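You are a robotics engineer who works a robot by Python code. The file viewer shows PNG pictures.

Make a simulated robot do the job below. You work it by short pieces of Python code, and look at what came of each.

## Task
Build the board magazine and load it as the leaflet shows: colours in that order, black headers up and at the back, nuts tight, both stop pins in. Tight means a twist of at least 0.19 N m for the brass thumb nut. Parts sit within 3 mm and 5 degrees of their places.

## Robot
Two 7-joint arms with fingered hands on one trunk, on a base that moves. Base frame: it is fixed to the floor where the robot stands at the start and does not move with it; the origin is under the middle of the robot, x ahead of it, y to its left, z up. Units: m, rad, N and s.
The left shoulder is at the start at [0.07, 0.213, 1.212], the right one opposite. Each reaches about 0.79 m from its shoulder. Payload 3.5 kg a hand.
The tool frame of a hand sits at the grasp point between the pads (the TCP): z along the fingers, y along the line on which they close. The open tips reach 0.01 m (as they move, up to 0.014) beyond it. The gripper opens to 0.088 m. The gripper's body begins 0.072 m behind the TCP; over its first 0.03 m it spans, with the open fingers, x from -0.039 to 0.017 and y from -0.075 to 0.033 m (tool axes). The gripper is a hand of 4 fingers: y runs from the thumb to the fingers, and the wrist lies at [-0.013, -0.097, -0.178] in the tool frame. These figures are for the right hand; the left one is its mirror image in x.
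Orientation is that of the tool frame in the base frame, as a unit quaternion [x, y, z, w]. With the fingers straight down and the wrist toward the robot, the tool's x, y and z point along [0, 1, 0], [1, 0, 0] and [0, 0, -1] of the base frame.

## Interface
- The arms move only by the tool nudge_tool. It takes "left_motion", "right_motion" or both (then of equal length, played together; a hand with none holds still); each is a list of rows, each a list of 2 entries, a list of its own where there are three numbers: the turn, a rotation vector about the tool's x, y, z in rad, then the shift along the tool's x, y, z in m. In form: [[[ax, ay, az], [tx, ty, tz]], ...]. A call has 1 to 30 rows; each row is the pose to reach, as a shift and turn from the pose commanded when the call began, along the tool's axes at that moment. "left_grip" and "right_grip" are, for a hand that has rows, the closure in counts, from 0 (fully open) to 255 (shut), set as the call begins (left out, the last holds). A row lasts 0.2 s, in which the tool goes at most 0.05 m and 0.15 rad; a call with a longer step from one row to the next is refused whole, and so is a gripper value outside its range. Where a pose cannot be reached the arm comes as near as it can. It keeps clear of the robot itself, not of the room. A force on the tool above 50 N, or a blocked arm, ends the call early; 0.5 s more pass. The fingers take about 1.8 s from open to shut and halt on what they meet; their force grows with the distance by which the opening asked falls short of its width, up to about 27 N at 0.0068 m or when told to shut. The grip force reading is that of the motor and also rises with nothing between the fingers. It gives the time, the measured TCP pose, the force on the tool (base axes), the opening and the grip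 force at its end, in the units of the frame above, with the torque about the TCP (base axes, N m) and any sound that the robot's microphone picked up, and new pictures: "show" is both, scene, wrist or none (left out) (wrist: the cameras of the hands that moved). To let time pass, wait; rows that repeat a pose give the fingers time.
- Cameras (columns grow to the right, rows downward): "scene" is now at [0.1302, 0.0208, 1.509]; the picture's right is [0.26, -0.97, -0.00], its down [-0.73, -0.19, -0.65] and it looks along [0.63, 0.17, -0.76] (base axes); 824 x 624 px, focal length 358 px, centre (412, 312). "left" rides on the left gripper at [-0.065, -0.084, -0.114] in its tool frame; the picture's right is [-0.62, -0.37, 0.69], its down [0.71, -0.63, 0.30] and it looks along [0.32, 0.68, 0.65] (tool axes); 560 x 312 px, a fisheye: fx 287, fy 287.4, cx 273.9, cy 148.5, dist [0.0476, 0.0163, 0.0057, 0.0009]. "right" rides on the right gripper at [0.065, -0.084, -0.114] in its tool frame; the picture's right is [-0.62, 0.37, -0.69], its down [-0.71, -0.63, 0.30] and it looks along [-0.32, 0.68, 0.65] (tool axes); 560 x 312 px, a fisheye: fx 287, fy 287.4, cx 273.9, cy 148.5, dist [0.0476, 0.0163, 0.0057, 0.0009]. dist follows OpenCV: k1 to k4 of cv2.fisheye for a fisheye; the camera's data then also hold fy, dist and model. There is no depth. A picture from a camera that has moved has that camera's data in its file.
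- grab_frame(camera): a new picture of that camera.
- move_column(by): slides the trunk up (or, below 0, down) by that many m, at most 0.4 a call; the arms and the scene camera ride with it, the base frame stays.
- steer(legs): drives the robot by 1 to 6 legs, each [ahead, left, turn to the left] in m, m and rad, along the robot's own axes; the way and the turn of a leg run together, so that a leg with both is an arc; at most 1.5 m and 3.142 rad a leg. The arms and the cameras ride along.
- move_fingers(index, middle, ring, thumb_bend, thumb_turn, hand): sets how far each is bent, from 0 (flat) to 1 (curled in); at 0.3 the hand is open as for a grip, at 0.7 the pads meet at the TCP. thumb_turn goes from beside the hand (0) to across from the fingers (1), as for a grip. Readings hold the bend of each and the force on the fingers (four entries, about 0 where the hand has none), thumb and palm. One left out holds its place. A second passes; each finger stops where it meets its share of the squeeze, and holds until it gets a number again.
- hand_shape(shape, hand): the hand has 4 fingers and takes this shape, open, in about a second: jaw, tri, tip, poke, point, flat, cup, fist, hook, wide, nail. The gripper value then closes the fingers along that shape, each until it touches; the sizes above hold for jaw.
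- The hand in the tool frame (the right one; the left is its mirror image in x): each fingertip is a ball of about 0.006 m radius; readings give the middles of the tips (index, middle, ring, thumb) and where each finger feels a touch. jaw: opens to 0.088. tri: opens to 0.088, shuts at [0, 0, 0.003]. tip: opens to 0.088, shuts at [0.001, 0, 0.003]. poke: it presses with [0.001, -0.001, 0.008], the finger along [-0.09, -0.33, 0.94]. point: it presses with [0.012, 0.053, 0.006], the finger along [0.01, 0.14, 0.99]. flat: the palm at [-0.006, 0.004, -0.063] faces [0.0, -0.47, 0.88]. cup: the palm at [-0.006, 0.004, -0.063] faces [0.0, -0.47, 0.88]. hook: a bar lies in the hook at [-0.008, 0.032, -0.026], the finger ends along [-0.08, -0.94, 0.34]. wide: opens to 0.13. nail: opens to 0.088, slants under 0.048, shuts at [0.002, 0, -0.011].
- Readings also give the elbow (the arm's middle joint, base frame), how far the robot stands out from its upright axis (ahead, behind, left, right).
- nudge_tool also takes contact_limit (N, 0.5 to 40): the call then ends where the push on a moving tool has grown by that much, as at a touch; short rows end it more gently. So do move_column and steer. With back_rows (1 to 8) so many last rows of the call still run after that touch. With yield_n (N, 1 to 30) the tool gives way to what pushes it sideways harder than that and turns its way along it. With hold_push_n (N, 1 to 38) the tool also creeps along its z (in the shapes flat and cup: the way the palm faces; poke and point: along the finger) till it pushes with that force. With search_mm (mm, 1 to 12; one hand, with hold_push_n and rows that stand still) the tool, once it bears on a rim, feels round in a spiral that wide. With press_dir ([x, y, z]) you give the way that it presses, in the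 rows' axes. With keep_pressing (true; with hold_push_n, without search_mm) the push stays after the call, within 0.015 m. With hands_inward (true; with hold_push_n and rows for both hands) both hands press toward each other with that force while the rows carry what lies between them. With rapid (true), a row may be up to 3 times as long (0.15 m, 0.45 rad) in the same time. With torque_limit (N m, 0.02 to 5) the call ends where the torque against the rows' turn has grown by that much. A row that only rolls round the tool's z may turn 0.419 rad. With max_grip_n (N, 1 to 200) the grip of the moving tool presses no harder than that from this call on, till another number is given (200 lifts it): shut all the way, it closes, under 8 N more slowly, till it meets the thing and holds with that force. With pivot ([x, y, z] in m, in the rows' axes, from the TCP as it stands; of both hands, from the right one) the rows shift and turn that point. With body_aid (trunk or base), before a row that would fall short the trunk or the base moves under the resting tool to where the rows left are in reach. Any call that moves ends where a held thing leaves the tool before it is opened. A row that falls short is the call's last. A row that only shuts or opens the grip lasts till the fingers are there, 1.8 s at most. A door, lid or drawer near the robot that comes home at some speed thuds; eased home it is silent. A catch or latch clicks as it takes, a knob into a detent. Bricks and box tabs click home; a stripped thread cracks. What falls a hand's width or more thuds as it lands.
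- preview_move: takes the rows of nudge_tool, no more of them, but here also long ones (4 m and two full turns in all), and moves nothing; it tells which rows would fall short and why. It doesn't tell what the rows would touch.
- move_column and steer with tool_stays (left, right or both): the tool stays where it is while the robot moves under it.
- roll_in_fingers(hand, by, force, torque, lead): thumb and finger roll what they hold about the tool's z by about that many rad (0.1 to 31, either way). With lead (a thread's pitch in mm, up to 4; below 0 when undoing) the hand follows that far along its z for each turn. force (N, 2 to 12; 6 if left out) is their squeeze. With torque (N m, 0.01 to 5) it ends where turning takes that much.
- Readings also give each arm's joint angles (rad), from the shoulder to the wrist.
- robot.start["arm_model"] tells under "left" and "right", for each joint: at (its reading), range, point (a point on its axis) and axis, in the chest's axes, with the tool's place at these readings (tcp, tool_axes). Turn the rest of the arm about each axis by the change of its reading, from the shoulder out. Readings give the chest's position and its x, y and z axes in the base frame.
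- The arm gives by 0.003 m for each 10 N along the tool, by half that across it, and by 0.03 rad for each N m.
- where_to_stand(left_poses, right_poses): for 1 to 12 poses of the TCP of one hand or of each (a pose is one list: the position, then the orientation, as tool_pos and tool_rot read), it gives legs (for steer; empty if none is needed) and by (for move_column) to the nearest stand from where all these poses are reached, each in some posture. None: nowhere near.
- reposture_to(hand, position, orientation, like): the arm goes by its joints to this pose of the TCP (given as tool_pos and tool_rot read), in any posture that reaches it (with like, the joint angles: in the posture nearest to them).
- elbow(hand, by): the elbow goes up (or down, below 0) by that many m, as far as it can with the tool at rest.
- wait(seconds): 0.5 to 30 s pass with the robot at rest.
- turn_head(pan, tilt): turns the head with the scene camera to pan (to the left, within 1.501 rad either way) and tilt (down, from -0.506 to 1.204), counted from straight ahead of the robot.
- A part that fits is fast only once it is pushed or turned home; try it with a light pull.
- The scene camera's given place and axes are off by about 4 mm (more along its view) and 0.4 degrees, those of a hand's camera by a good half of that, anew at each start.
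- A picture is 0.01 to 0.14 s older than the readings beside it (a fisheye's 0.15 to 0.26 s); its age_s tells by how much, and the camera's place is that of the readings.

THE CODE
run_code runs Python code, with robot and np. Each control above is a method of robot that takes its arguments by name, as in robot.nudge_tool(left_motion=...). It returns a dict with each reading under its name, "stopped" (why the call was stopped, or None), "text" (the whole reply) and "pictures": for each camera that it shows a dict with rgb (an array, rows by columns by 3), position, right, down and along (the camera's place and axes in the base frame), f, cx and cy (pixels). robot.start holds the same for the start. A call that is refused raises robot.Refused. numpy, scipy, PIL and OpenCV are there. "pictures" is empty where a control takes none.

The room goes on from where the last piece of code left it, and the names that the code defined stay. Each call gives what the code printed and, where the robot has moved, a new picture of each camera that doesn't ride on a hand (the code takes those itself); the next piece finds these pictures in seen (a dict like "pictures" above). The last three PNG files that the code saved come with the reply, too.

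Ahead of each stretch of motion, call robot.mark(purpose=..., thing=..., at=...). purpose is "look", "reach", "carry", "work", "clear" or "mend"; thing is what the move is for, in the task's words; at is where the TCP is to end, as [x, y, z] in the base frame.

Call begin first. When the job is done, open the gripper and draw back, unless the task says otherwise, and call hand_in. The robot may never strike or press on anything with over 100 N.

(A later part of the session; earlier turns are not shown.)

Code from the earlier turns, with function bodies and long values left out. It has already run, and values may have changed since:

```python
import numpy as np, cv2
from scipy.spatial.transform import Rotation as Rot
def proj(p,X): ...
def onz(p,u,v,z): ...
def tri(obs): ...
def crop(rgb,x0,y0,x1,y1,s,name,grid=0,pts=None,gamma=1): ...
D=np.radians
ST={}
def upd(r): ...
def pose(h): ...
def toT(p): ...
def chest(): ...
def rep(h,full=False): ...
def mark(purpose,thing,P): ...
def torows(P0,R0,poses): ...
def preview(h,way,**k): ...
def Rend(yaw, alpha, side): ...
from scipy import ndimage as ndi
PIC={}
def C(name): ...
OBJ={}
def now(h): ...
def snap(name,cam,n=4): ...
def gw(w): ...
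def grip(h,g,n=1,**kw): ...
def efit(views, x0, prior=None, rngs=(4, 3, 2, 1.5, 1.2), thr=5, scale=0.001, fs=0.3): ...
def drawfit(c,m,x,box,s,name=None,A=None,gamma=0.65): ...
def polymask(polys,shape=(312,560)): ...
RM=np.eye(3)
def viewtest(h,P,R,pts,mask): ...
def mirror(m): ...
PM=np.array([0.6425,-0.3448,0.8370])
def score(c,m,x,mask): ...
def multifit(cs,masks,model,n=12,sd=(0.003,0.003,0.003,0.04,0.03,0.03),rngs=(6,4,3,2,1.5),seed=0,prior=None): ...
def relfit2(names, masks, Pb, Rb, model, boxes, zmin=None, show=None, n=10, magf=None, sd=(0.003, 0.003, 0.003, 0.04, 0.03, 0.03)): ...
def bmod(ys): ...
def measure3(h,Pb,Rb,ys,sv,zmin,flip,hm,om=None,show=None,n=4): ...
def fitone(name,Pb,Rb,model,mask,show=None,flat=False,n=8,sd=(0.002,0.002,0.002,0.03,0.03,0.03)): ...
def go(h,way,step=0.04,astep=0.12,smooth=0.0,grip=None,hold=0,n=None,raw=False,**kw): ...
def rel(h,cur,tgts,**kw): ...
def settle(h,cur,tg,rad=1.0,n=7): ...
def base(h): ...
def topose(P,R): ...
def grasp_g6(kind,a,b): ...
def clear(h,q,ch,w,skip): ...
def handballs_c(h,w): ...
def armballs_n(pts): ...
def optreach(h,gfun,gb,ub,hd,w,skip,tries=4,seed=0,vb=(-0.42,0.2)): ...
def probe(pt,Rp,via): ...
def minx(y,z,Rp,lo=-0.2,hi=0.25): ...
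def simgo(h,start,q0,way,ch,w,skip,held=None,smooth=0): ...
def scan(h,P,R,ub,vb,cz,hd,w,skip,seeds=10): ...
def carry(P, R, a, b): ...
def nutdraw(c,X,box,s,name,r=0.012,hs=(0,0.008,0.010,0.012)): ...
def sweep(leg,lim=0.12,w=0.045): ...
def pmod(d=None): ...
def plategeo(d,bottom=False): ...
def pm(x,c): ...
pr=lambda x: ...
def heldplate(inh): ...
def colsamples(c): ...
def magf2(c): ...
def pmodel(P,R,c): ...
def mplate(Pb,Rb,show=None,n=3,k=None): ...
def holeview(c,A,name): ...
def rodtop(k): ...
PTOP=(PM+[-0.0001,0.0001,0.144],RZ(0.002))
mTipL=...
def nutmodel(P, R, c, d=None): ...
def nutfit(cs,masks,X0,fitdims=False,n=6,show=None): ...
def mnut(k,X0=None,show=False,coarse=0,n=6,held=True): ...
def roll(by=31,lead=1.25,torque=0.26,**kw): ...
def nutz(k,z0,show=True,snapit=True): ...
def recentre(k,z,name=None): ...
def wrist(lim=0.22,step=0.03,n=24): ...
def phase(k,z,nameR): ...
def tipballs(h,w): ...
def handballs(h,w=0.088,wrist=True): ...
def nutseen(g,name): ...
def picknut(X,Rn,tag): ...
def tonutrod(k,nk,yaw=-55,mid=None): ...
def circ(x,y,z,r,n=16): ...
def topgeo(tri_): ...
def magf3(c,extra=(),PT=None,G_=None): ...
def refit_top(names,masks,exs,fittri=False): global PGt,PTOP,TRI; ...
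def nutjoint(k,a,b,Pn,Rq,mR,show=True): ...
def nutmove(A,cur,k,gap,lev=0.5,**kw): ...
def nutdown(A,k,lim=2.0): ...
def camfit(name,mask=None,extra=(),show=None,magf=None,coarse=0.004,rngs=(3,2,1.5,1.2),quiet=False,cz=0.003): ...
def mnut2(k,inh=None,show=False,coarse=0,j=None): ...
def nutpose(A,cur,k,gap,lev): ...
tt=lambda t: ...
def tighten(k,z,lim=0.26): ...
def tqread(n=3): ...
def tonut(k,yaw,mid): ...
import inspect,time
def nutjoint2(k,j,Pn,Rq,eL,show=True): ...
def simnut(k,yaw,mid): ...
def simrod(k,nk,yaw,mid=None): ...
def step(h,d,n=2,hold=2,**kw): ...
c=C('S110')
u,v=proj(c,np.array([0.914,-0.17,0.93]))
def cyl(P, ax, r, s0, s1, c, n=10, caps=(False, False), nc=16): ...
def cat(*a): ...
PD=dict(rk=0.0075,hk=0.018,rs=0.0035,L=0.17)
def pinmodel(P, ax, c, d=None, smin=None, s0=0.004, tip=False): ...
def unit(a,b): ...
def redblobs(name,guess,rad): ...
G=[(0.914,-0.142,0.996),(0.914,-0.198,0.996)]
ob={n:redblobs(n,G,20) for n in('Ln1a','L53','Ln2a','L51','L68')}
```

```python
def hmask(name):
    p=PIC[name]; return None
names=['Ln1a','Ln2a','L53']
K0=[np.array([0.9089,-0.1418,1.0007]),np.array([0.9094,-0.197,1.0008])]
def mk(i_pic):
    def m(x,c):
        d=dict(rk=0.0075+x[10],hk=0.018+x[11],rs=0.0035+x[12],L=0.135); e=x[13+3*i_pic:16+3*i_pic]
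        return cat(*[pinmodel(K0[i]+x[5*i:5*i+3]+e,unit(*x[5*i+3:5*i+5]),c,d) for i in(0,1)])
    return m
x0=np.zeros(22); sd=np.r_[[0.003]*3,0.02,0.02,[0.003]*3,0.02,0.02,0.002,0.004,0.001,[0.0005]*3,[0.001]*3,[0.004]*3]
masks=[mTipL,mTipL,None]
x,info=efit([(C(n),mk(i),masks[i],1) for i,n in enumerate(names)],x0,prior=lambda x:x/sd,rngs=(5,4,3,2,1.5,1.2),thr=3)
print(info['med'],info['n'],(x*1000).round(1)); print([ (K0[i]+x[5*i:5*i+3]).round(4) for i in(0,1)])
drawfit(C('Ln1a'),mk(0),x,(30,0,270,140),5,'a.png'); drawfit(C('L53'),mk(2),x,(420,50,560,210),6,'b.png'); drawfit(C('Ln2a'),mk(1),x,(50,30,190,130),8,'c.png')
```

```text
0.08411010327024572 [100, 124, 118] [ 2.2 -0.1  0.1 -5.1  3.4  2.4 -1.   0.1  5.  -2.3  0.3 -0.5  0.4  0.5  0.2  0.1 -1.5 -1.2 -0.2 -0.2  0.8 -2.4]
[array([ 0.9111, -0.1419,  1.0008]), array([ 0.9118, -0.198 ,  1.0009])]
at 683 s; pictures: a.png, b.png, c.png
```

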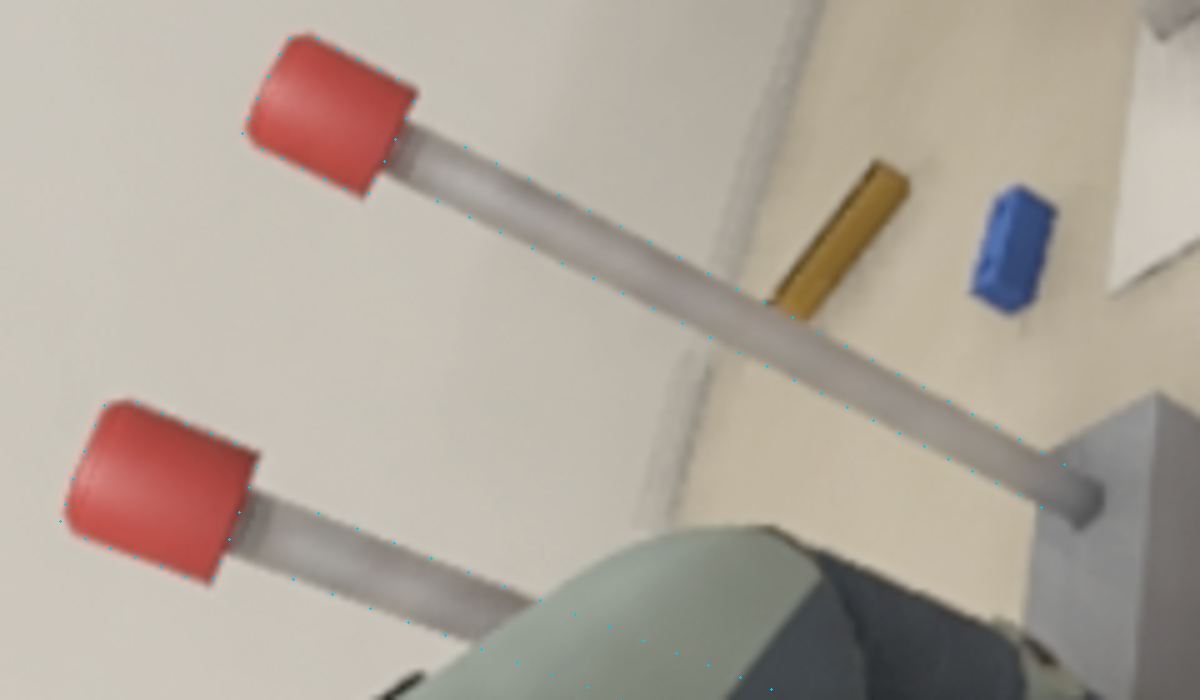

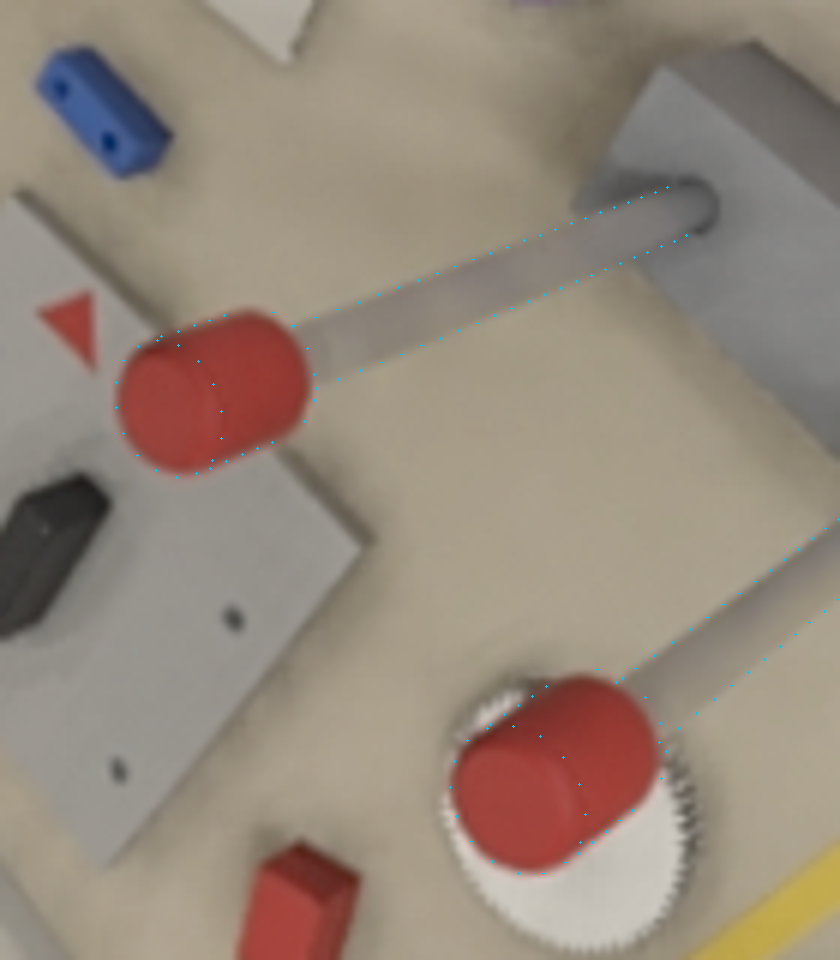

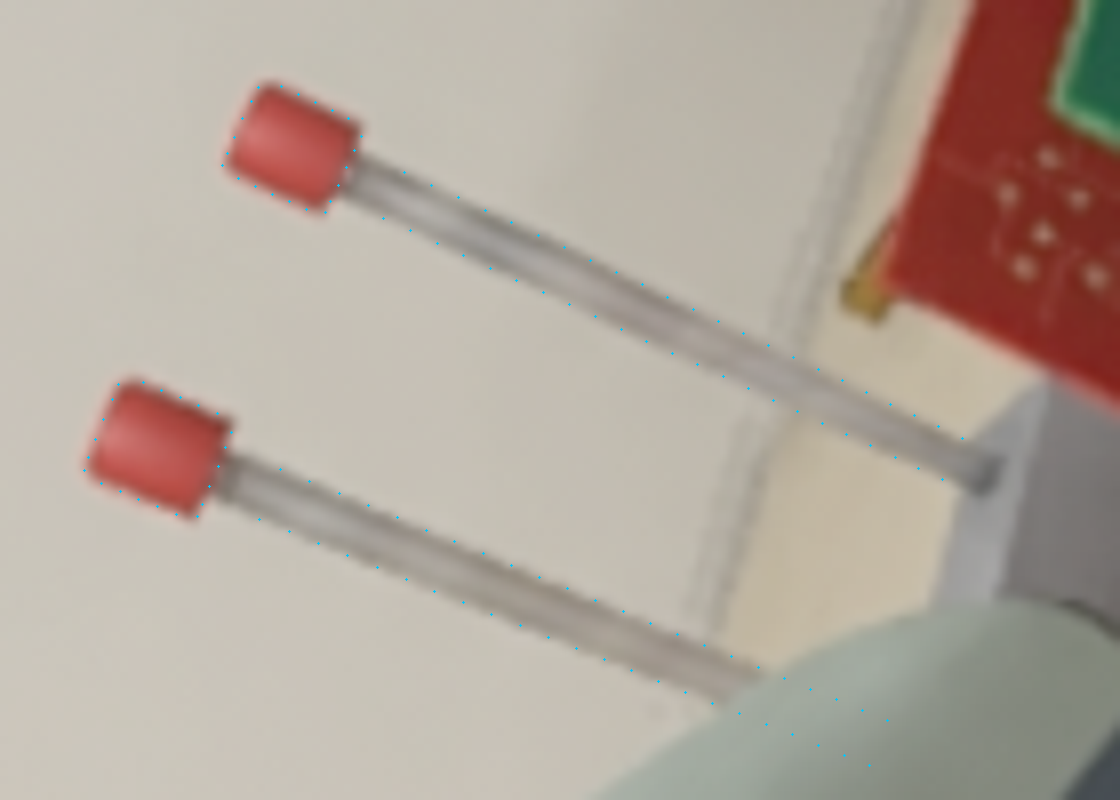

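```python
PD=dict(rk=0.0078,hk=0.0177,rs=0.0039,L=0.175)
KN={'pinL':np.array([0.9111,-0.1419,1.0008]),'pinR':np.array([0.9118,-0.198,1.0009])}
for k in KN: OBJ[k]=('rod',KN[k][:2],0.86,1.001,0.008)
PINCH=np.array([-0.0016,-0.0014,0.0025])
HR=PTOP[0]; print(PTOP,PM,RM)
def holeP(s): return PM+RM@np.array([{'rear':0.0505,'front':-0.0605}[s],0,0.152])
def pinway(k,s,Rp,Rq=None,start=None):
    Rq=Rp if Rq is None else Rq
    P,R=start or pose('left'); G=KN[k]-[0,0,0.009]-Rp@PINCH; H=holeP(s)+[0,0,0.009]-Rq@PINCH
    w1=[(P+[0,0,0.04],R),(np.r_[(P[:2]+G[:2])/2+[0,0.02],1.065],Rot.from_matrix([R,Rp]).mean().as_matrix()),(G+[0,0,0.05],Rp),(G,Rp)]
    w2=[(G+[0,0,0.06],Rp),(G+[-0.03,-0.01,0.15],Rp),(H+[0.04,0.07,0.20],Rq),(H+[0,0,0.19],Rq),(H+[0,0,0.165],Rq)]
    w3=[(H,Rq)]
    return w1,w2,w3
for k in KN:
  for yaw,al in [(0,0),(20,0),(0,20),(20,20),(0,35),(20,35),(-15,25)]:
    Rp=Rend(D(yaw),D(al),-1); w1,w2,w3=pinway(k,'rear',Rp); q=ST['left_joint angles']; s=pose('left'); o=[]
    for w,skip in((w1,['table',k,'nutFL','rodFL','tplate','colL']),(w2,['table',k]),(w3,['table',k,'tplate'])):
        q,me,mm,res,pts=simgo('left',s,q,w,chest(),0.036 if w is w1 else 0.016,skip,smooth=0.5); s=w[-1]
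        o.append((me,mm,{a:b[0] for a,b in res.items() if b[0]<0.015}))
    print(k,yaw,al,o,q.round(2))
```

```text
(array([ 0.6426, -0.3445,  0.9808]), array([[ 1.    , -0.004 ,  0.0009],
       [ 0.004 ,  1.    ,  0.002 ],
       [-0.0009, -0.002 ,  1.    ]])) [ 0.6425 -0.3448  0.837 ] [[1. 0. 0.]
 [0. 1. 0.]
 [0. 0. 1.]]
pinL 0 0 [(np.float64(0.0288), np.float64(0.16), {'thandle': 0.013, 'pinR': 0.009}), (np.float64(0.0249), np.float64(0.16), {}), (np.float64(0.0), np.float64(0.53), {'nutBR': 0.011})] [ 1.9   0.12  0.75  1.37  0.15 -0.34 -1.25]
pinL 20 0 [(np.float64(0.0002), np.float64(0.46), {'thandle': 0.013, 'pinR': 0.012}), (np.float64(0.0002), np.float64(0.48), {}), (np.float64(0.0), np.float64(0.42), {})] [ 2.03  0.02  0.58  1.52  0.09 -0.07 -0.8 ]
pinL 0 20 [(np.float64(0.0001), np.float64(0.55), {'thandle': 0.013, 'pinR': 0.01}), (np.float64(0.0), np.float64(0.43), {}), (np.float64(0.0), np.float64(0.34), {'nutBR': 0.008})] [ 2.09 -0.06  0.5   1.63  0.    0.11 -1.18]
pinL 20 20 [(np.float64(0.0), np.float64(0.55), {'thandle': 0.013, 'pinR': 0.008}), (np.float64(0.0), np.float64(0.33), {}), (np.float64(0.0), np.float64(0.22), {'thandle': 0.012, 'nutBR': 0.012})] [ 2.13 -0.19  0.55  1.65  0.27  0.23 -0.74]
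pinL 0 35 [(np.float64(0.0), np.float64(0.55), {'thandle': 0.013, 'pinR': 0.011}), (np.float64(0.0), np.float64(0.36), {}), (np.float64(0.0), np.float64(0.24), {'thandle': 0.014, 'nutBL': 0.013, 'nutBR': 0.005, 'rodBR': 0.012})] [ 2.12 -0.16  0.49  1.76  0.08  0.44 -1.2 ]
pinL 20 35 [(np.float64(0.0), np.float64(0.55), {'thandle': 0.013, 'pinR': 0.005}), (np.float64(0.0), np.float64(0.2), {}), (np.float64(0.0002), np.float64(0.05), {'thandle': 0.005, 'nutBR': 0.006, 'rodBR': 0.014})] [ 2.14 -0.35  0.57  1.69  0.5   0.42 -0.65]
pinL -15 25 [(np.float64(0.0002), np.float64(0.55), {'thandle': 0.013}), (np.float64(0.0), np.float64(0.45), {}), (np.float64(0.0), np.float64(0.39), {'nutBR': 0.008})] [ 2.06 -0.01  0.46  1.62 -0.16  0.04 -1.49]
pinR 0 0 [(np.float64(0.0433), np.float64(0.16), {'thandle': 0.013}), (np.float64(0.0404), np.float64(0.16), {}), (np.float64(0.0), np.float64(0.52), {'nutBR': 0.011})] [ 1.91  0.12  0.73  1.37  0.13 -0.34 -1.24]
pinR 20 0 [(np.float64(0.005), np.float64(0.16), {'thandle': 0.013}), (np.float64(0.002), np.float64(0.16), {}), (np.float64(0.0), np.float64(0.49), {})] [ 1.97  0.09  0.71  1.52  0.22 -0.06 -0.89]
pinR 0 20 [(np.float64(0.0001), np.float64(0.55), {'thandle': 0.013}), (np.float64(0.0), np.float64(0.43), {}), (np.float64(0.0), np.float64(0.35), {'nutBR': 0.008})] [ 2.09 -0.06  0.51  1.63  0.    0.11 -1.18]
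pinR 20 20 [(np.float64(0.0001), np.float64(0.55), {'thandle': 0.013}), (np.float64(0.0), np.float64(0.33), {}), (np.float64(0.0), np.float64(0.22), {'thandle': 0.012, 'nutBR': 0.012})] [ 2.13 -0.18  0.56  1.65  0.28  0.24 -0.75]
pinR 0 35 [(np.float64(0.0), np.float64(0.55), {'thandle': 0.013}), (np.float64(0.0), np.float64(0.36), {}), (np.float64(0.0), np.float64(0.24), {'thandle': 0.014, 'nutBL': 0.013, 'nutBR': 0.005, 'rodBR': 0.012})] [ 2.12 -0.16  0.49  1.76  0.08  0.45 -1.21]
pinR 20 35 [(np.float64(0.0), np.float64(0.55), {'thandle': 0.013}), (np.float64(0.0), np.float64(0.2), {}), (np.float64(0.0001), np.float64(0.05), {'thandle': 0.005, 'nutBR': 0.006, 'rodBR': 0.014})] [ 2.14 -0.35  0.57  1.69  0.5   0.42 -0.65]
pinR -15 25 [(np.float64(0.0002), np.float64(0.53), {'thandle': 0.013}), (np.float64(0.0001), np.float64(0.45), {}), (np.float64(0.0), np.float64(0.39), {'nutBR': 0.008})] [ 2.07 -0.01  0.46  1.62 -0.16  0.04 -1.49]
at 683 s; pictures: none, as the robot has not moved
```

```python
Rp=Rend(D(20),D(10),-1); w1,w2,w3=pinway('pinR','rear',Rp)
q,me,mm,res,pts=simgo('left',pose('left'),ST['left_joint angles'],w1,chest(),0.036,['table','pinR','nutFL','rodFL','tplate','colL'],smooth=0.6); print(me,mm,{a:b for a,b in res.items() if b[0]<0.03})
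t=preview('left',w1+w2+w3); print(t[:80]); assert t.startswith('every row') and me<0.001
mark('clear','brass nut',pose('left')[0]+[0,0,0.04]); grip('left',gw(0.036))
w=w1[:2]+[(w1[3][0]+[-0.01,0,0.065],Rp),(w1[3][0]+[0,0,0.03],Rp)]
mark('reach','rear stop pin',w1[3][0]); go('left',w,step=0.035,smooth=0.6,raw=True,hold=1); rep('left')
def pinseen(name,K,show='a.png',mask=None,smin=0.13,ax0=(0,0),sd=(0.004,0.004,0.0007,0.01,0.01),rngs=(6,4,3,2,1.5)):
    c=C(name); m=lambda x,c: pinmodel(K+x[:3],unit(ax0[0]+x[3],ax0[1]+x[4]),c,smin=smin); sd=np.array(sd)
    x,info=efit([(c,m,mask,1)],np.zeros(5),prior=lambda x:x/sd,rngs=rngs,thr=3); P,R=PIC[name]['tool']
    print(name,info['n'],round(info['med'],2),(x*1000).round(1),'knob middle in tool',(R.T@(K+x[:3]-[0,0,0.009]-P)*1000).round(2))
    if show:
        u,v=proj(c,K); drawfit(c,m,x,(max(0,int(u)-60),max(0,int(v)-90),min(560,int(u)+160),min(312,int(v)+70)),5,show,info['A'][0])
    return K+x[:3]
now('left'); snap('Lp1','left',5); K=pinseen('Lp1',KN['pinR'],mask=mTipL)
```

```text
0.0001 0.55 {'thandle': (0.013, 0.05, [-0.0, 0.03, -0.0]), 'pinL': (0.02, 1.0, [-0.0, -0.02, -0.0])}
every row is in reach
left fingertips at the last pose, as now bent (base frame)
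left P [ 0.9133 -0.1969  1.0249] z [ 0.162  0.053 -0.985] y [ 0.337 -0.942  0.004] F [ 0.  -0.5 -0.2] T [-0.01  0.   -0.02] w 0.0362 gf 0.0
   q [1.817, 0.229, 0.414, 0.812, -0.065, -0.574, -1.134] elbow [0.612 0.007 1.314] chest [ 0.1916 -0.1372  1.272 ] stopped None t 687.6
Traceback (most recent call last):
  File "code216", line 14, in <module>
    now('left'); snap('Lp1','left',5); K=pinseen('Lp1',KN['pinR'],mask=mTipL)
                 ~~~~^^^^^^^^^^^^^^^^
  File "code23", line 9, in snap
    p=G(cam,n)
TypeError: 'list' object is not callable
at 688 s; pictures: scene
```

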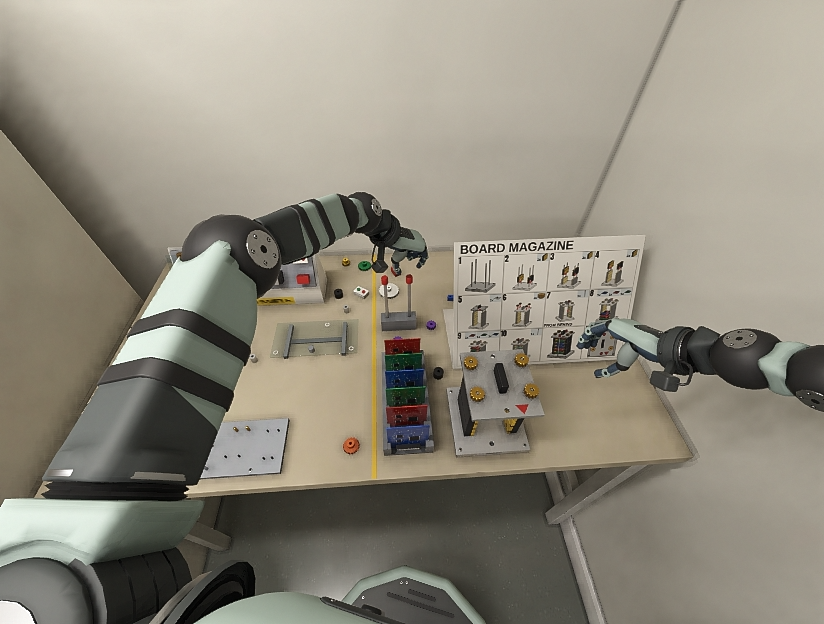

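```python
import dis,types,builtins
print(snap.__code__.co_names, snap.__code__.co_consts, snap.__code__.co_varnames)
print({k:(type(v).__name__, getattr(v,'shape',None)) for k,v in PIC['L108'].items()}); print({k:(type(v).__name__) for k,v in PIC['S110'].items()})
def gl(code):
    s={i.argval for i in dis.get_instructions(code) if i.opname in('LOAD_GLOBAL','LOAD_NAME')}
    for c in code.co_consts:
        if isinstance(c,types.CodeType): s|=gl(c)
    return s
use={}
for n,f in list(globals().items()):
    if isinstance(f,types.FunctionType) and f.__globals__ is globals():
        for g_ in gl(f.__code__): use.setdefault(g_,[]).append(n)
for n in ['G','mk','m','names','masks','K0','cat','cyl','unit','step','hmask','ob','HR','g','t','w','o','s','q','K','x','T','A','d','X','PD','KN','info','res','c','j','z']:
    if n in use: print(n,use[n])
dis.dis(snap)
```

```text
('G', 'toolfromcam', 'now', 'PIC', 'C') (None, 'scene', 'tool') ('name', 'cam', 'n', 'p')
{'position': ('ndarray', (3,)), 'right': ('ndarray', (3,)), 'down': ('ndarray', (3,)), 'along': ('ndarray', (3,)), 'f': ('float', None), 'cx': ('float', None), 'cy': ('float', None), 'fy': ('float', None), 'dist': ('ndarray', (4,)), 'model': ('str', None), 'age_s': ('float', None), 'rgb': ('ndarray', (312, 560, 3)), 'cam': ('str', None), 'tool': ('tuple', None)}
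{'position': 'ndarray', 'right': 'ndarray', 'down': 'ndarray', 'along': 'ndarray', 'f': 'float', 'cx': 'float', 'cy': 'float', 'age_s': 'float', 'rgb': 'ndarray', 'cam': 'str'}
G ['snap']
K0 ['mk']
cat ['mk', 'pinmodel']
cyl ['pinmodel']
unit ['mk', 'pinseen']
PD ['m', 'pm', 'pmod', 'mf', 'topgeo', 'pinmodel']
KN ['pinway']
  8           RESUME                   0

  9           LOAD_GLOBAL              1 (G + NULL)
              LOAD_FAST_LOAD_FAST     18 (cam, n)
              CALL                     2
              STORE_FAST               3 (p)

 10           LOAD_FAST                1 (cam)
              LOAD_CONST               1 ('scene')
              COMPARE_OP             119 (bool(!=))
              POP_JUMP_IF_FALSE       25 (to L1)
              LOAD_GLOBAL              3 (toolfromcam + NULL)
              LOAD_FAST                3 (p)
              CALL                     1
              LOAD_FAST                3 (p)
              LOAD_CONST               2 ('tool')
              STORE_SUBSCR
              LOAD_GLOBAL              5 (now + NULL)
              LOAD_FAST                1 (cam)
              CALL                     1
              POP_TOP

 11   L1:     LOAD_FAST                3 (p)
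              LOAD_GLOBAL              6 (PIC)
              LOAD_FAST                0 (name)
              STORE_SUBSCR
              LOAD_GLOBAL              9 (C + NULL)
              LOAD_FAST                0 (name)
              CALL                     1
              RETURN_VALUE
at 688 s; pictures: none, as the robot has not moved
```

```python
print(PIC['L108']['rgb'].dtype)
def G(cam,n=1):
    ps=[robot.grab_frame(camera=cam)['pictures'][cam] for _ in range(n)]; p=toT(ps[-1]); p['cam']=cam
    a=np.mean([q['rgb'].astype(float) for q in ps],0); p['rgb']=a.round().astype(np.uint8) if PIC['L108']['rgb'].dtype==np.uint8 else a
    return p
now('left'); snap('Lp1','left',5); K=pinseen('Lp1',KN['pinR'],mask=mTipL)
```

```text
uint8
Lp1 [67] 0.13 [-0.3  1.   0.3 -2.5  0.9] knob middle in tool [-7.96 -1.27 34.51]
at 688 s; pictures: a.png
```

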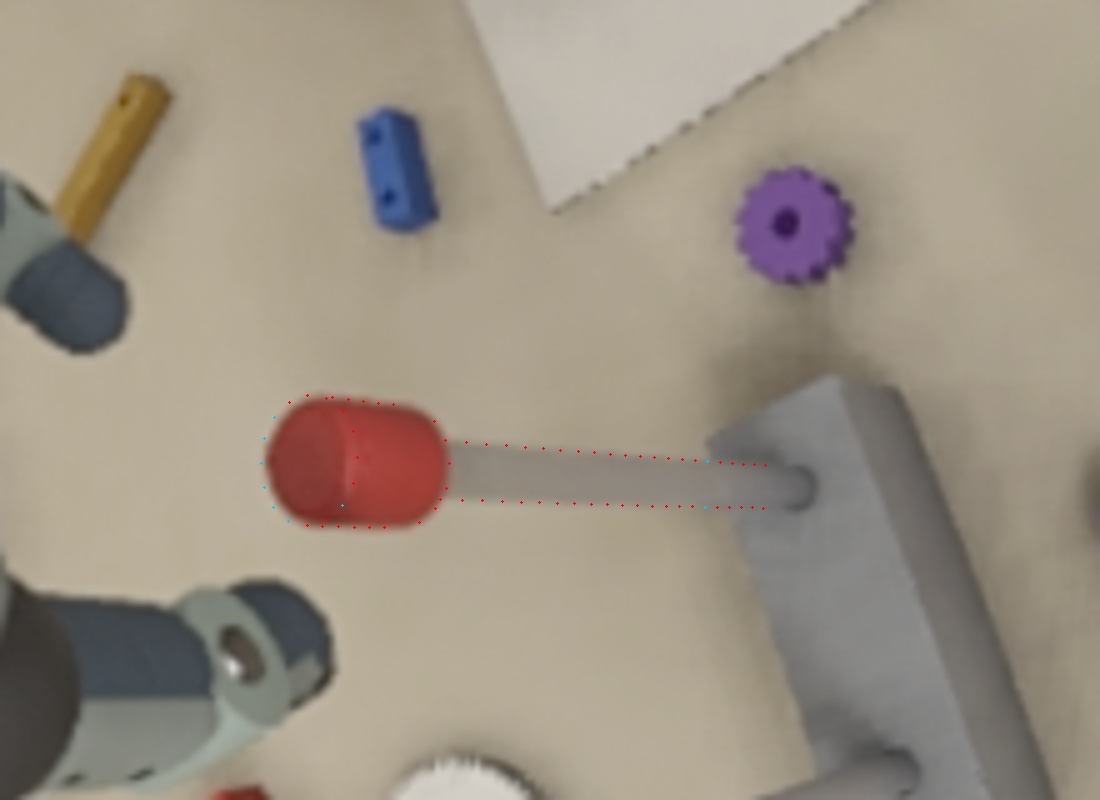

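```python
Gp=K-[0,0,0.009]-Rp@PINCH
r=go('left',[(Gp+[0,0,0.014],Rp),(Gp,Rp)],step=0.012,raw=True,contact_limit=3,hold=1); rep('left')
now('left'); snap('Lp2','left',5); K2=pinseen('Lp2',K,mask=mTipL); P,R=pose('left'); dt=R.T@(K2-[0,0,0.009]-P)-PINCH; print(dt*1000)
```

```text
left P [ 0.9097 -0.1997  0.9927] z [ 0.163  0.061 -0.985] y [ 0.341 -0.94  -0.002] F [-0.1 -0.6 -0.6] T [ 0.01  0.02 -0.02] w 0.0362 gf 0.0
   q [1.749, 0.213, 0.41, 0.787, -0.077, -0.525, -1.138] elbow [ 0.614 -0.     1.295] chest [ 0.192  -0.1372  1.2719] stopped None t 689.7
Lp2 [40] 0.1 [-1.7 -0.4  0.   0.7 -1.6] knob middle in tool [ 0.33 -3.14  1.02]
[ 1.9286 -1.7421 -1.4825]
at 690 s; pictures: scene, a.png
```

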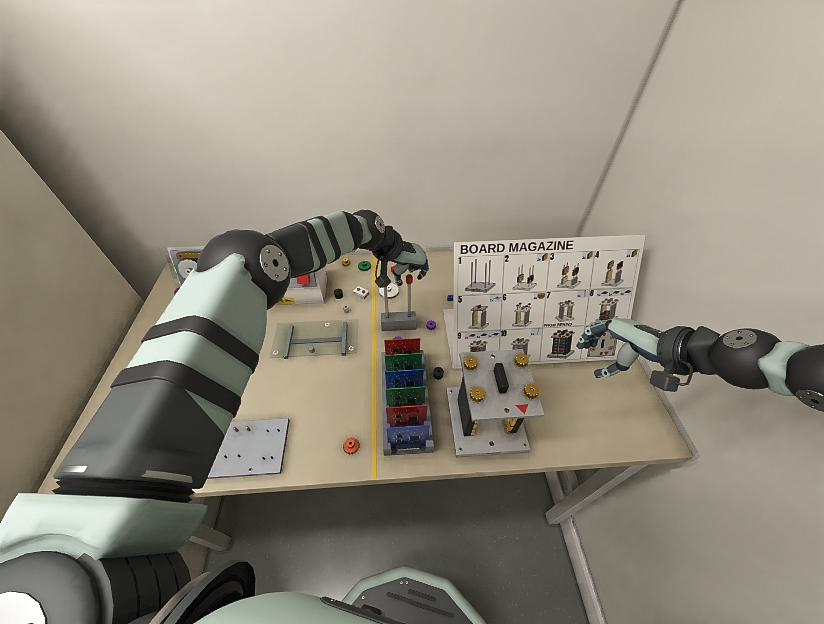

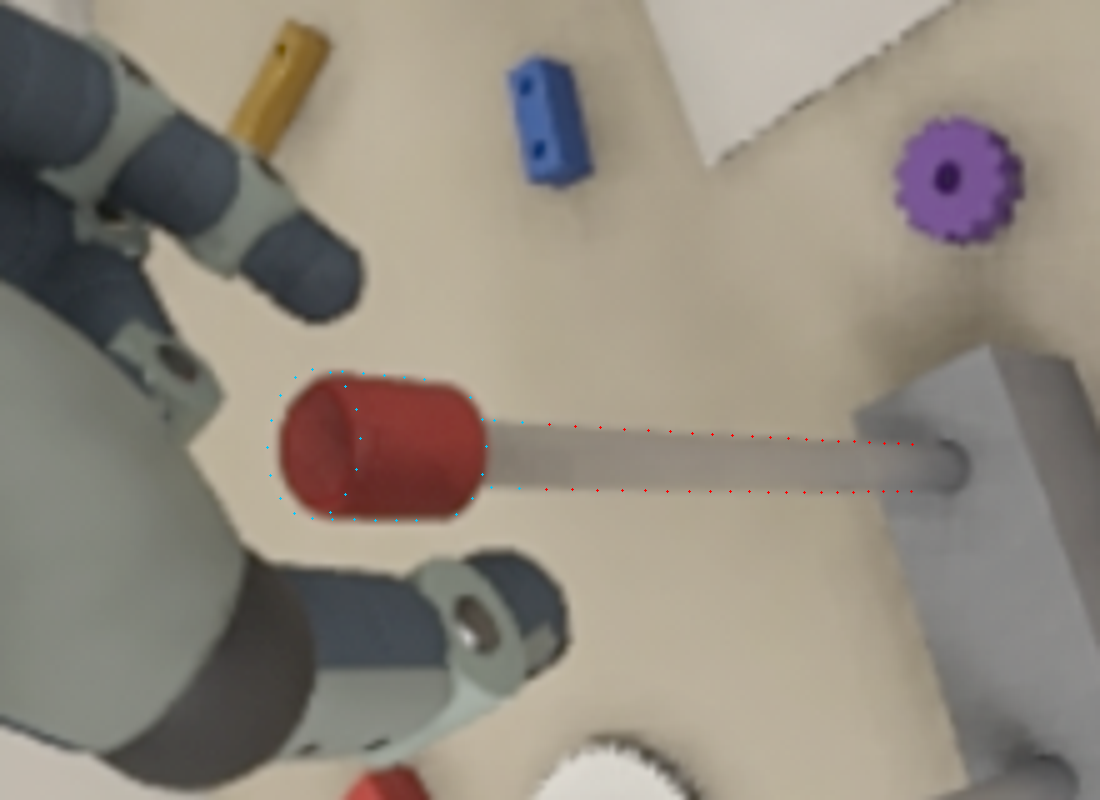

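```python
K2=pinseen('Lp2',K,mask=None,sd=(0.003,0.003,0.001,0.01,0.01)); P,R=PIC['Lp2']['tool']; dt=R.T@(K2-[0,0,0.009]-P)-PINCH; print(dt*1000)
K3=pinseen('Lp2',K,mask=None,sd=(0.003,0.003,0.003,0.01,0.01),show=None)
print(ST['left_fingertips'])
# finger tips as the camera sees them
c=C('Lp2'); print([proj(c,P+R@(np.array(t)+[-0.0016,-0.0014,0])) for t in ST['left_fingertips']])
```

```text
Lp2 [71] 0.15 [-1.4 -0.4 -1.7 -0.3  0.1] knob middle in tool [ 0.26 -3.05  2.77]
[ 1.8626 -1.6486  0.2654]
Lp2 [72] 0.15 [-0.6 -0.8 -2.4  0.6 -0.5] knob middle in tool [ 0.8  -2.4   3.55]
[[-0.0003, 0.0239, 0.0032], [0.0069, -0.0031, -0.0406], [0.0211, -0.0057, -0.0473], [0.0002, -0.025, 0.0022]]
[array([275.5211, 173.6036]), array([221.0702, 201.9427]), array([194.0412, 223.0789]), array([310.7112, 241.2451])]
at 690 s; pictures: a.png
```

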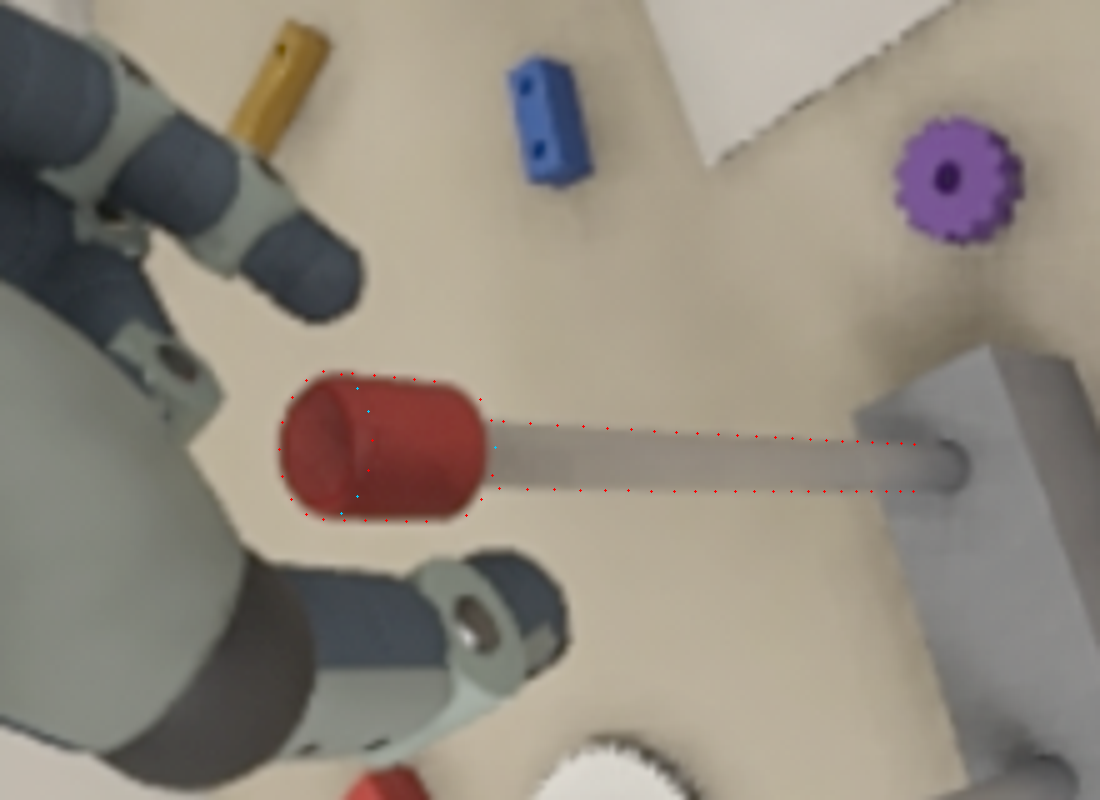

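```python
dt=np.array([0.0017,-0.0014,0.0004])
r=upd(robot.nudge_tool(left_motion=[[[0,0,0],[float(a) for a in dt]]]*6,left_grip=255,max_grip_n=12)); rep('left'); print(ST['left_finger forces'],ST.get('left_touch'),ST['left_fingertips'][0::3])
now('left'); snap('Lp3','left',5); K3=pinseen('Lp3',K2,mask=None,sd=(0.003,0.003,0.002,0.02,0.02),rngs=(4,3,2,1.5))
```

```text
left P [ 0.9113 -0.1969  0.9926] z [ 0.163  0.062 -0.985] y [ 0.344 -0.939 -0.002] F [-0.4  0.6  0. ] T [-0.01 -0.02  0.  ] w 0.0132 gf 11.6
   q [1.745, 0.216, 0.408, 0.782, -0.08, -0.531, -1.14] elbow [0.615 0.    1.296] chest [ 0.1922 -0.1372  1.2719] stopped None t 691.4
[8.7, 0.0, 0.0, 0.0, 8.5, 0.0] [[0.0001, 0.0053, 0.0031], None, None, [0.0011, -0.0089, 0.0018]] [[-0.001, 0.0087, 0.0033], [0.0003, -0.0131, 0.0023]]
Lp3 [65] 0.18 [ 4.2  1.7 -1.4 28.3 -1.5] knob middle in tool [ 0.74 -1.51  5.22]
at 691 s; pictures: scene, a.png
```

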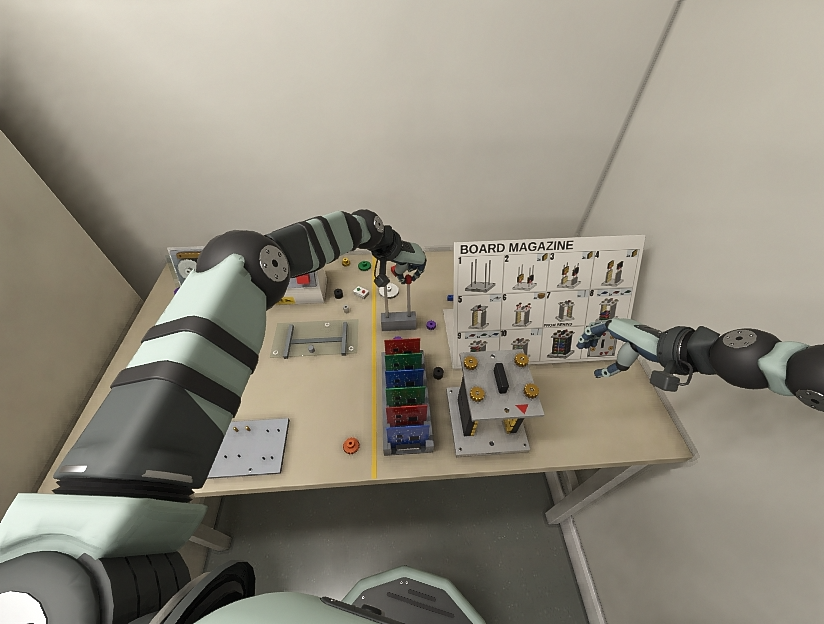

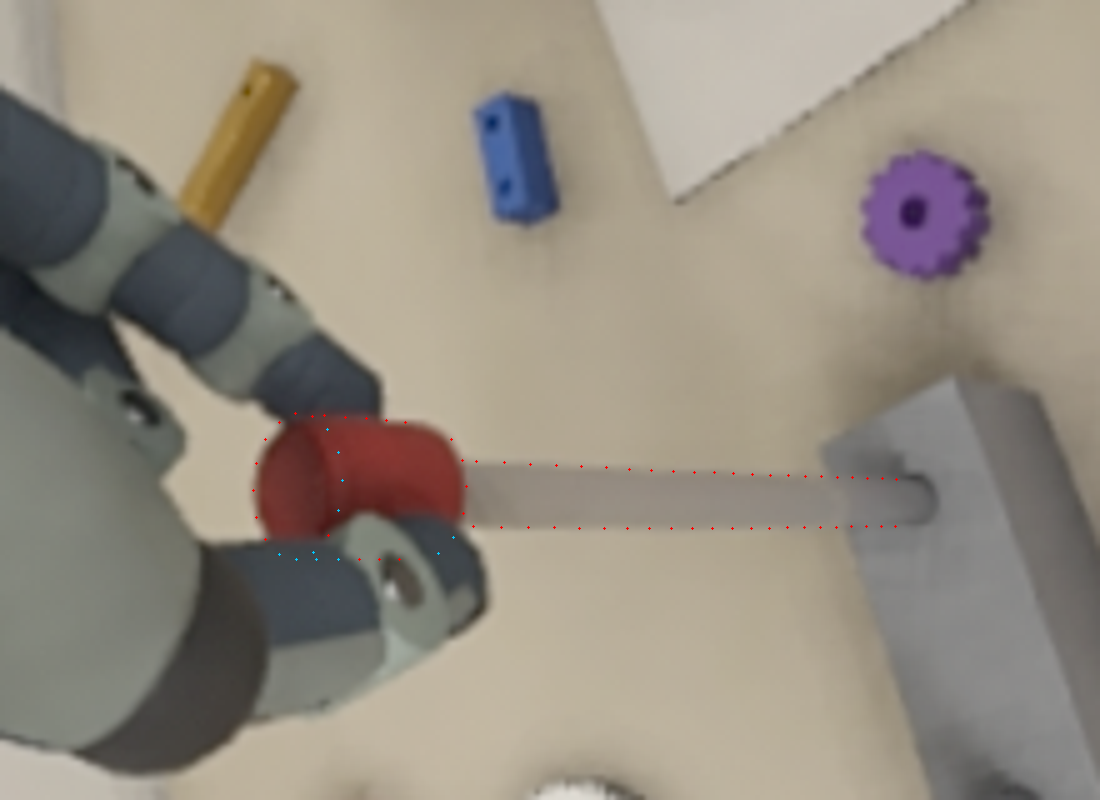

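```python
import copy
mPin=polymask([(0,0),(215,0),(262,135),(296,175),(294,184),(275,183),(262,190),(258,205),(280,205),(290,200),(303,199),(316,215),(316,240),(280,312),(0,312)]) if False else None
c=C('Lp3'); u,v=proj(c,K3); print(u,v)
crop(PIC['Lp3']['rgb'],250,150,350,250,10,'a.png',gamma=0.8); crop(PIC['Lp2']['rgb'],250,150,350,250,10,'b.png',gamma=0.8)
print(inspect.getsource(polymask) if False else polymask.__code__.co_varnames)
for n in('Lp1','Lp2','Lp3'):
    p=PIC[n]; rgb=p['rgb'].astype(float); m=(rgb[...,2]>1.5*rgb[...,1])&(rgb[...,0]>1.2*rgb[...,1]); lab,k=ndi.label(m); sz=ndi.sum(m,lab,range(1,k+1)); cs=np.array(ndi.center_of_mass(m,lab,range(1,k+1)))[:,::-1]
    print(n,[(cs[i].round(2),sz[i],onz(C(n),*cs[i],0.83).round(4)) for i in range(k) if sz[i]>100])
```

```text
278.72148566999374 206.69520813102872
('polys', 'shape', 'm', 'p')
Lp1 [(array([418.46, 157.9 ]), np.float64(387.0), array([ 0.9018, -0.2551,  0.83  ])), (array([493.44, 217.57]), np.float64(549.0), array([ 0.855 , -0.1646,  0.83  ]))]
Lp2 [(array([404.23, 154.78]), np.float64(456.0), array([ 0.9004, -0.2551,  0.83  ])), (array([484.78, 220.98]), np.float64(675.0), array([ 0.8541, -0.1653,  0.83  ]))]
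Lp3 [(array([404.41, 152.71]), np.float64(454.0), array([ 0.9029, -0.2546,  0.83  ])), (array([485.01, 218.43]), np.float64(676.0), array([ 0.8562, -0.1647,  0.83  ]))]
at 691 s; pictures: a.png, b.png
```

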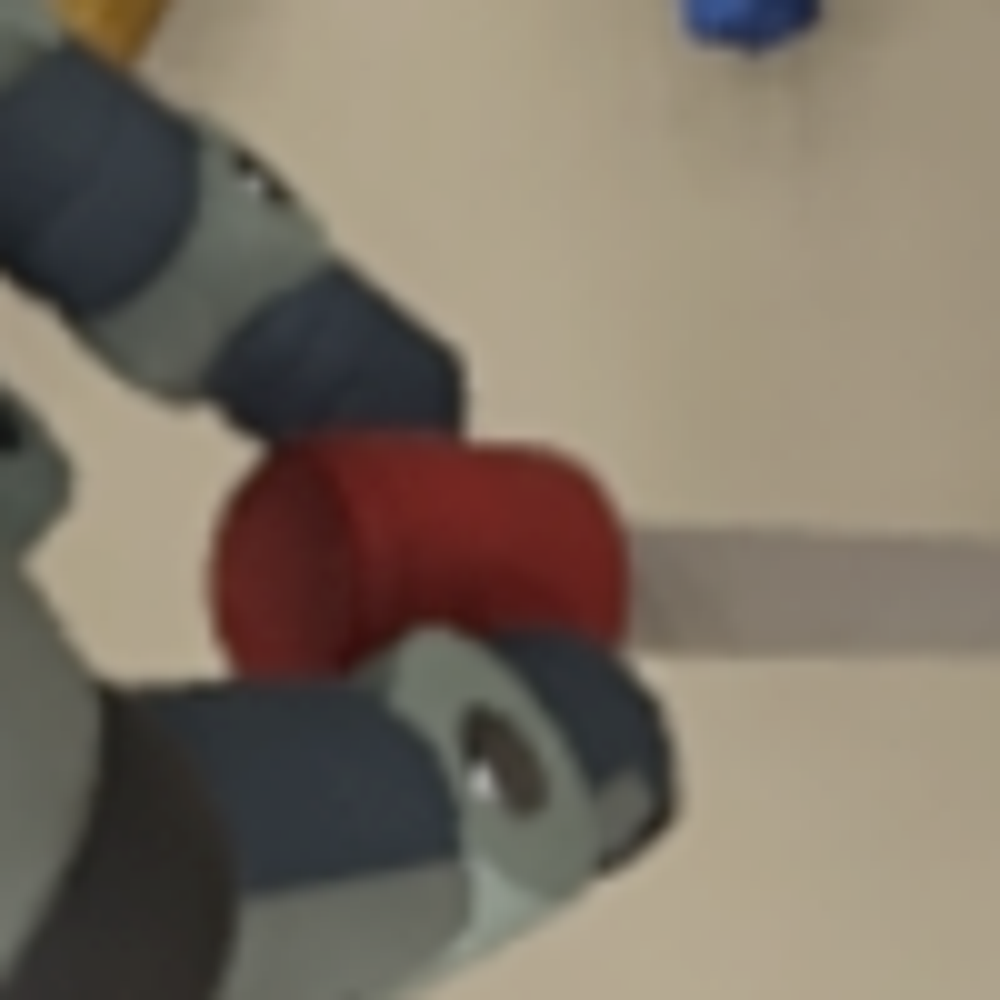

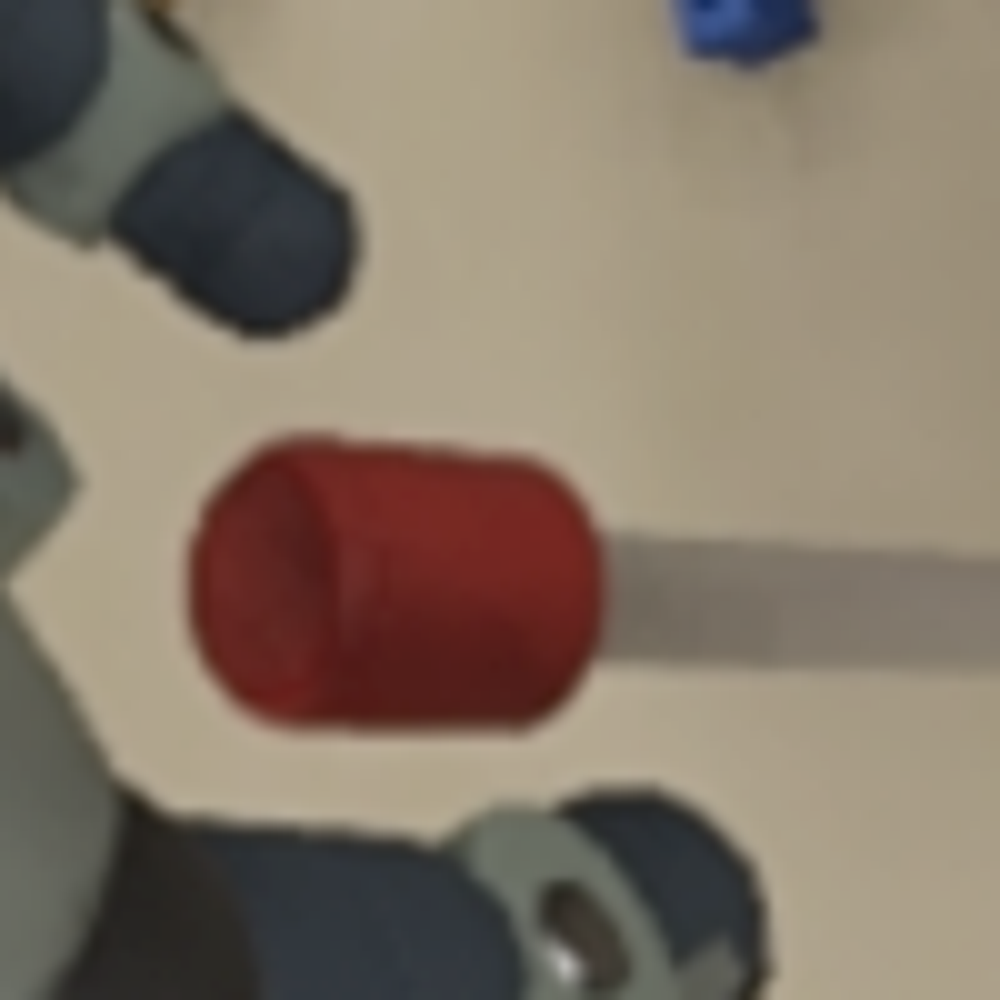

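```python
mPinL=polymask([[(0,0),(215,0),(262,135),(299,184),(299,196),(270,195),(262,190),(262,215),(283,215),(291,209),(308,210),(320,221),(320,240),(280,312),(0,312)]])
for sz in(0.0005,0.002):
    K3=pinseen('Lp3',K2+[0.002,0.0005,0],mask=mPinL,sd=(0.003,0.003,sz,0.02,0.02),rngs=(4,3,2,1.5))
```

```text
Lp3 [53] 0.17 [ 1.1  1.8 -0.2 20.4  4.6] knob middle in tool [ 0.2  -2.5   3.86]
Lp3 [51] 0.16 [ 2.3  1.4 -1.5 21.5  4.5] knob middle in tool [ 0.9  -1.64  5.35]
at 691 s; pictures: a.png
```

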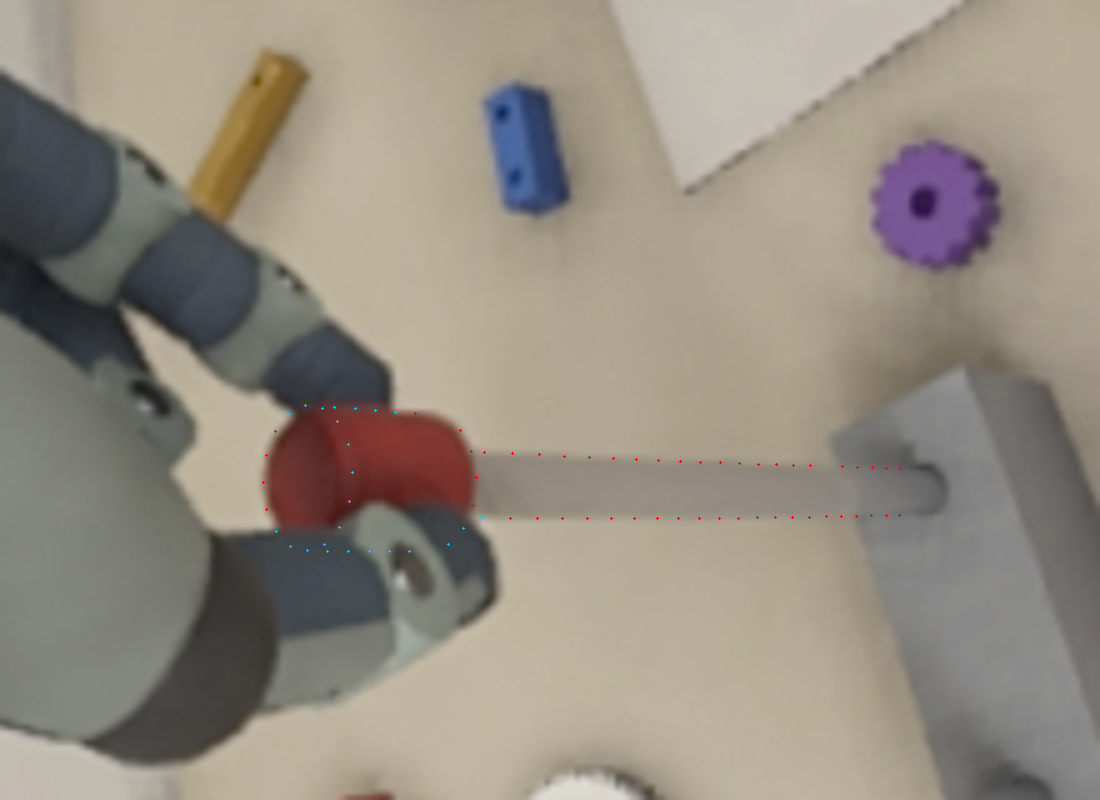

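```python
mark('carry','rear stop pin',holeP('rear')+[0,0,0.009])
P,R=pose('left'); ps=[(P+np.array(d)*1e-3,R) for d in [(-0.7,-0.3,3),(-1.5,-0.6,8),(-1.5,-0.6,13),(-1.5,-0.6,18),(-1.5,-0.6,18)]]
upd(robot.nudge_tool(left_motion=torows(P,R,ps),contact_limit=4)); rep('left'); print(ST['left_finger forces'],ST.get('left_touch'),ST['left_fingertips'][0::3])
now('left'); snap('Lp4','left',5); K4=pinseen('Lp4',K3+[-0.002,-0.0006,0.019],mask=mPinL,sd=(0.003,0.003,0.001,0.03,0.03),rngs=(4,3,2,1.5),smin=0.15,ax0=(0.01,0))
crop(PIC['Lp4']['rgb'],250,150,350,250,10,'b.png',gamma=0.8)
```

```text
left P [ 0.9112 -0.197   1.0109] z [ 0.163  0.06  -0.985] y [ 0.343 -0.939  0.   ] F [-0.  -1.3 -0.9] T [-0.01 -0.02 -0.01] w 0.0113 gf 12.4
   q [1.798, 0.222, 0.403, 0.819, -0.072, -0.539, -1.131] elbow [0.612 0.001 1.314] chest [ 0.1921 -0.1373  1.2719] stopped None t 692.6
[10.8, 0.0, 0.1, 0.0, 10.6, 0.0] [[-0.0009, 0.0058, 0.0024], None, None, [0.0003, -0.0089, 0.002]] [[-0.0022, 0.0092, 0.0027], [-0.0002, -0.0126, 0.0018]]
Lp4 [62] 0.13 [ 1.1  0.4 -1.  25.5 -7.3] knob middle in tool [ 0.56 -1.04  4.63]
at 693 s; pictures: scene, a.png, b.png
```

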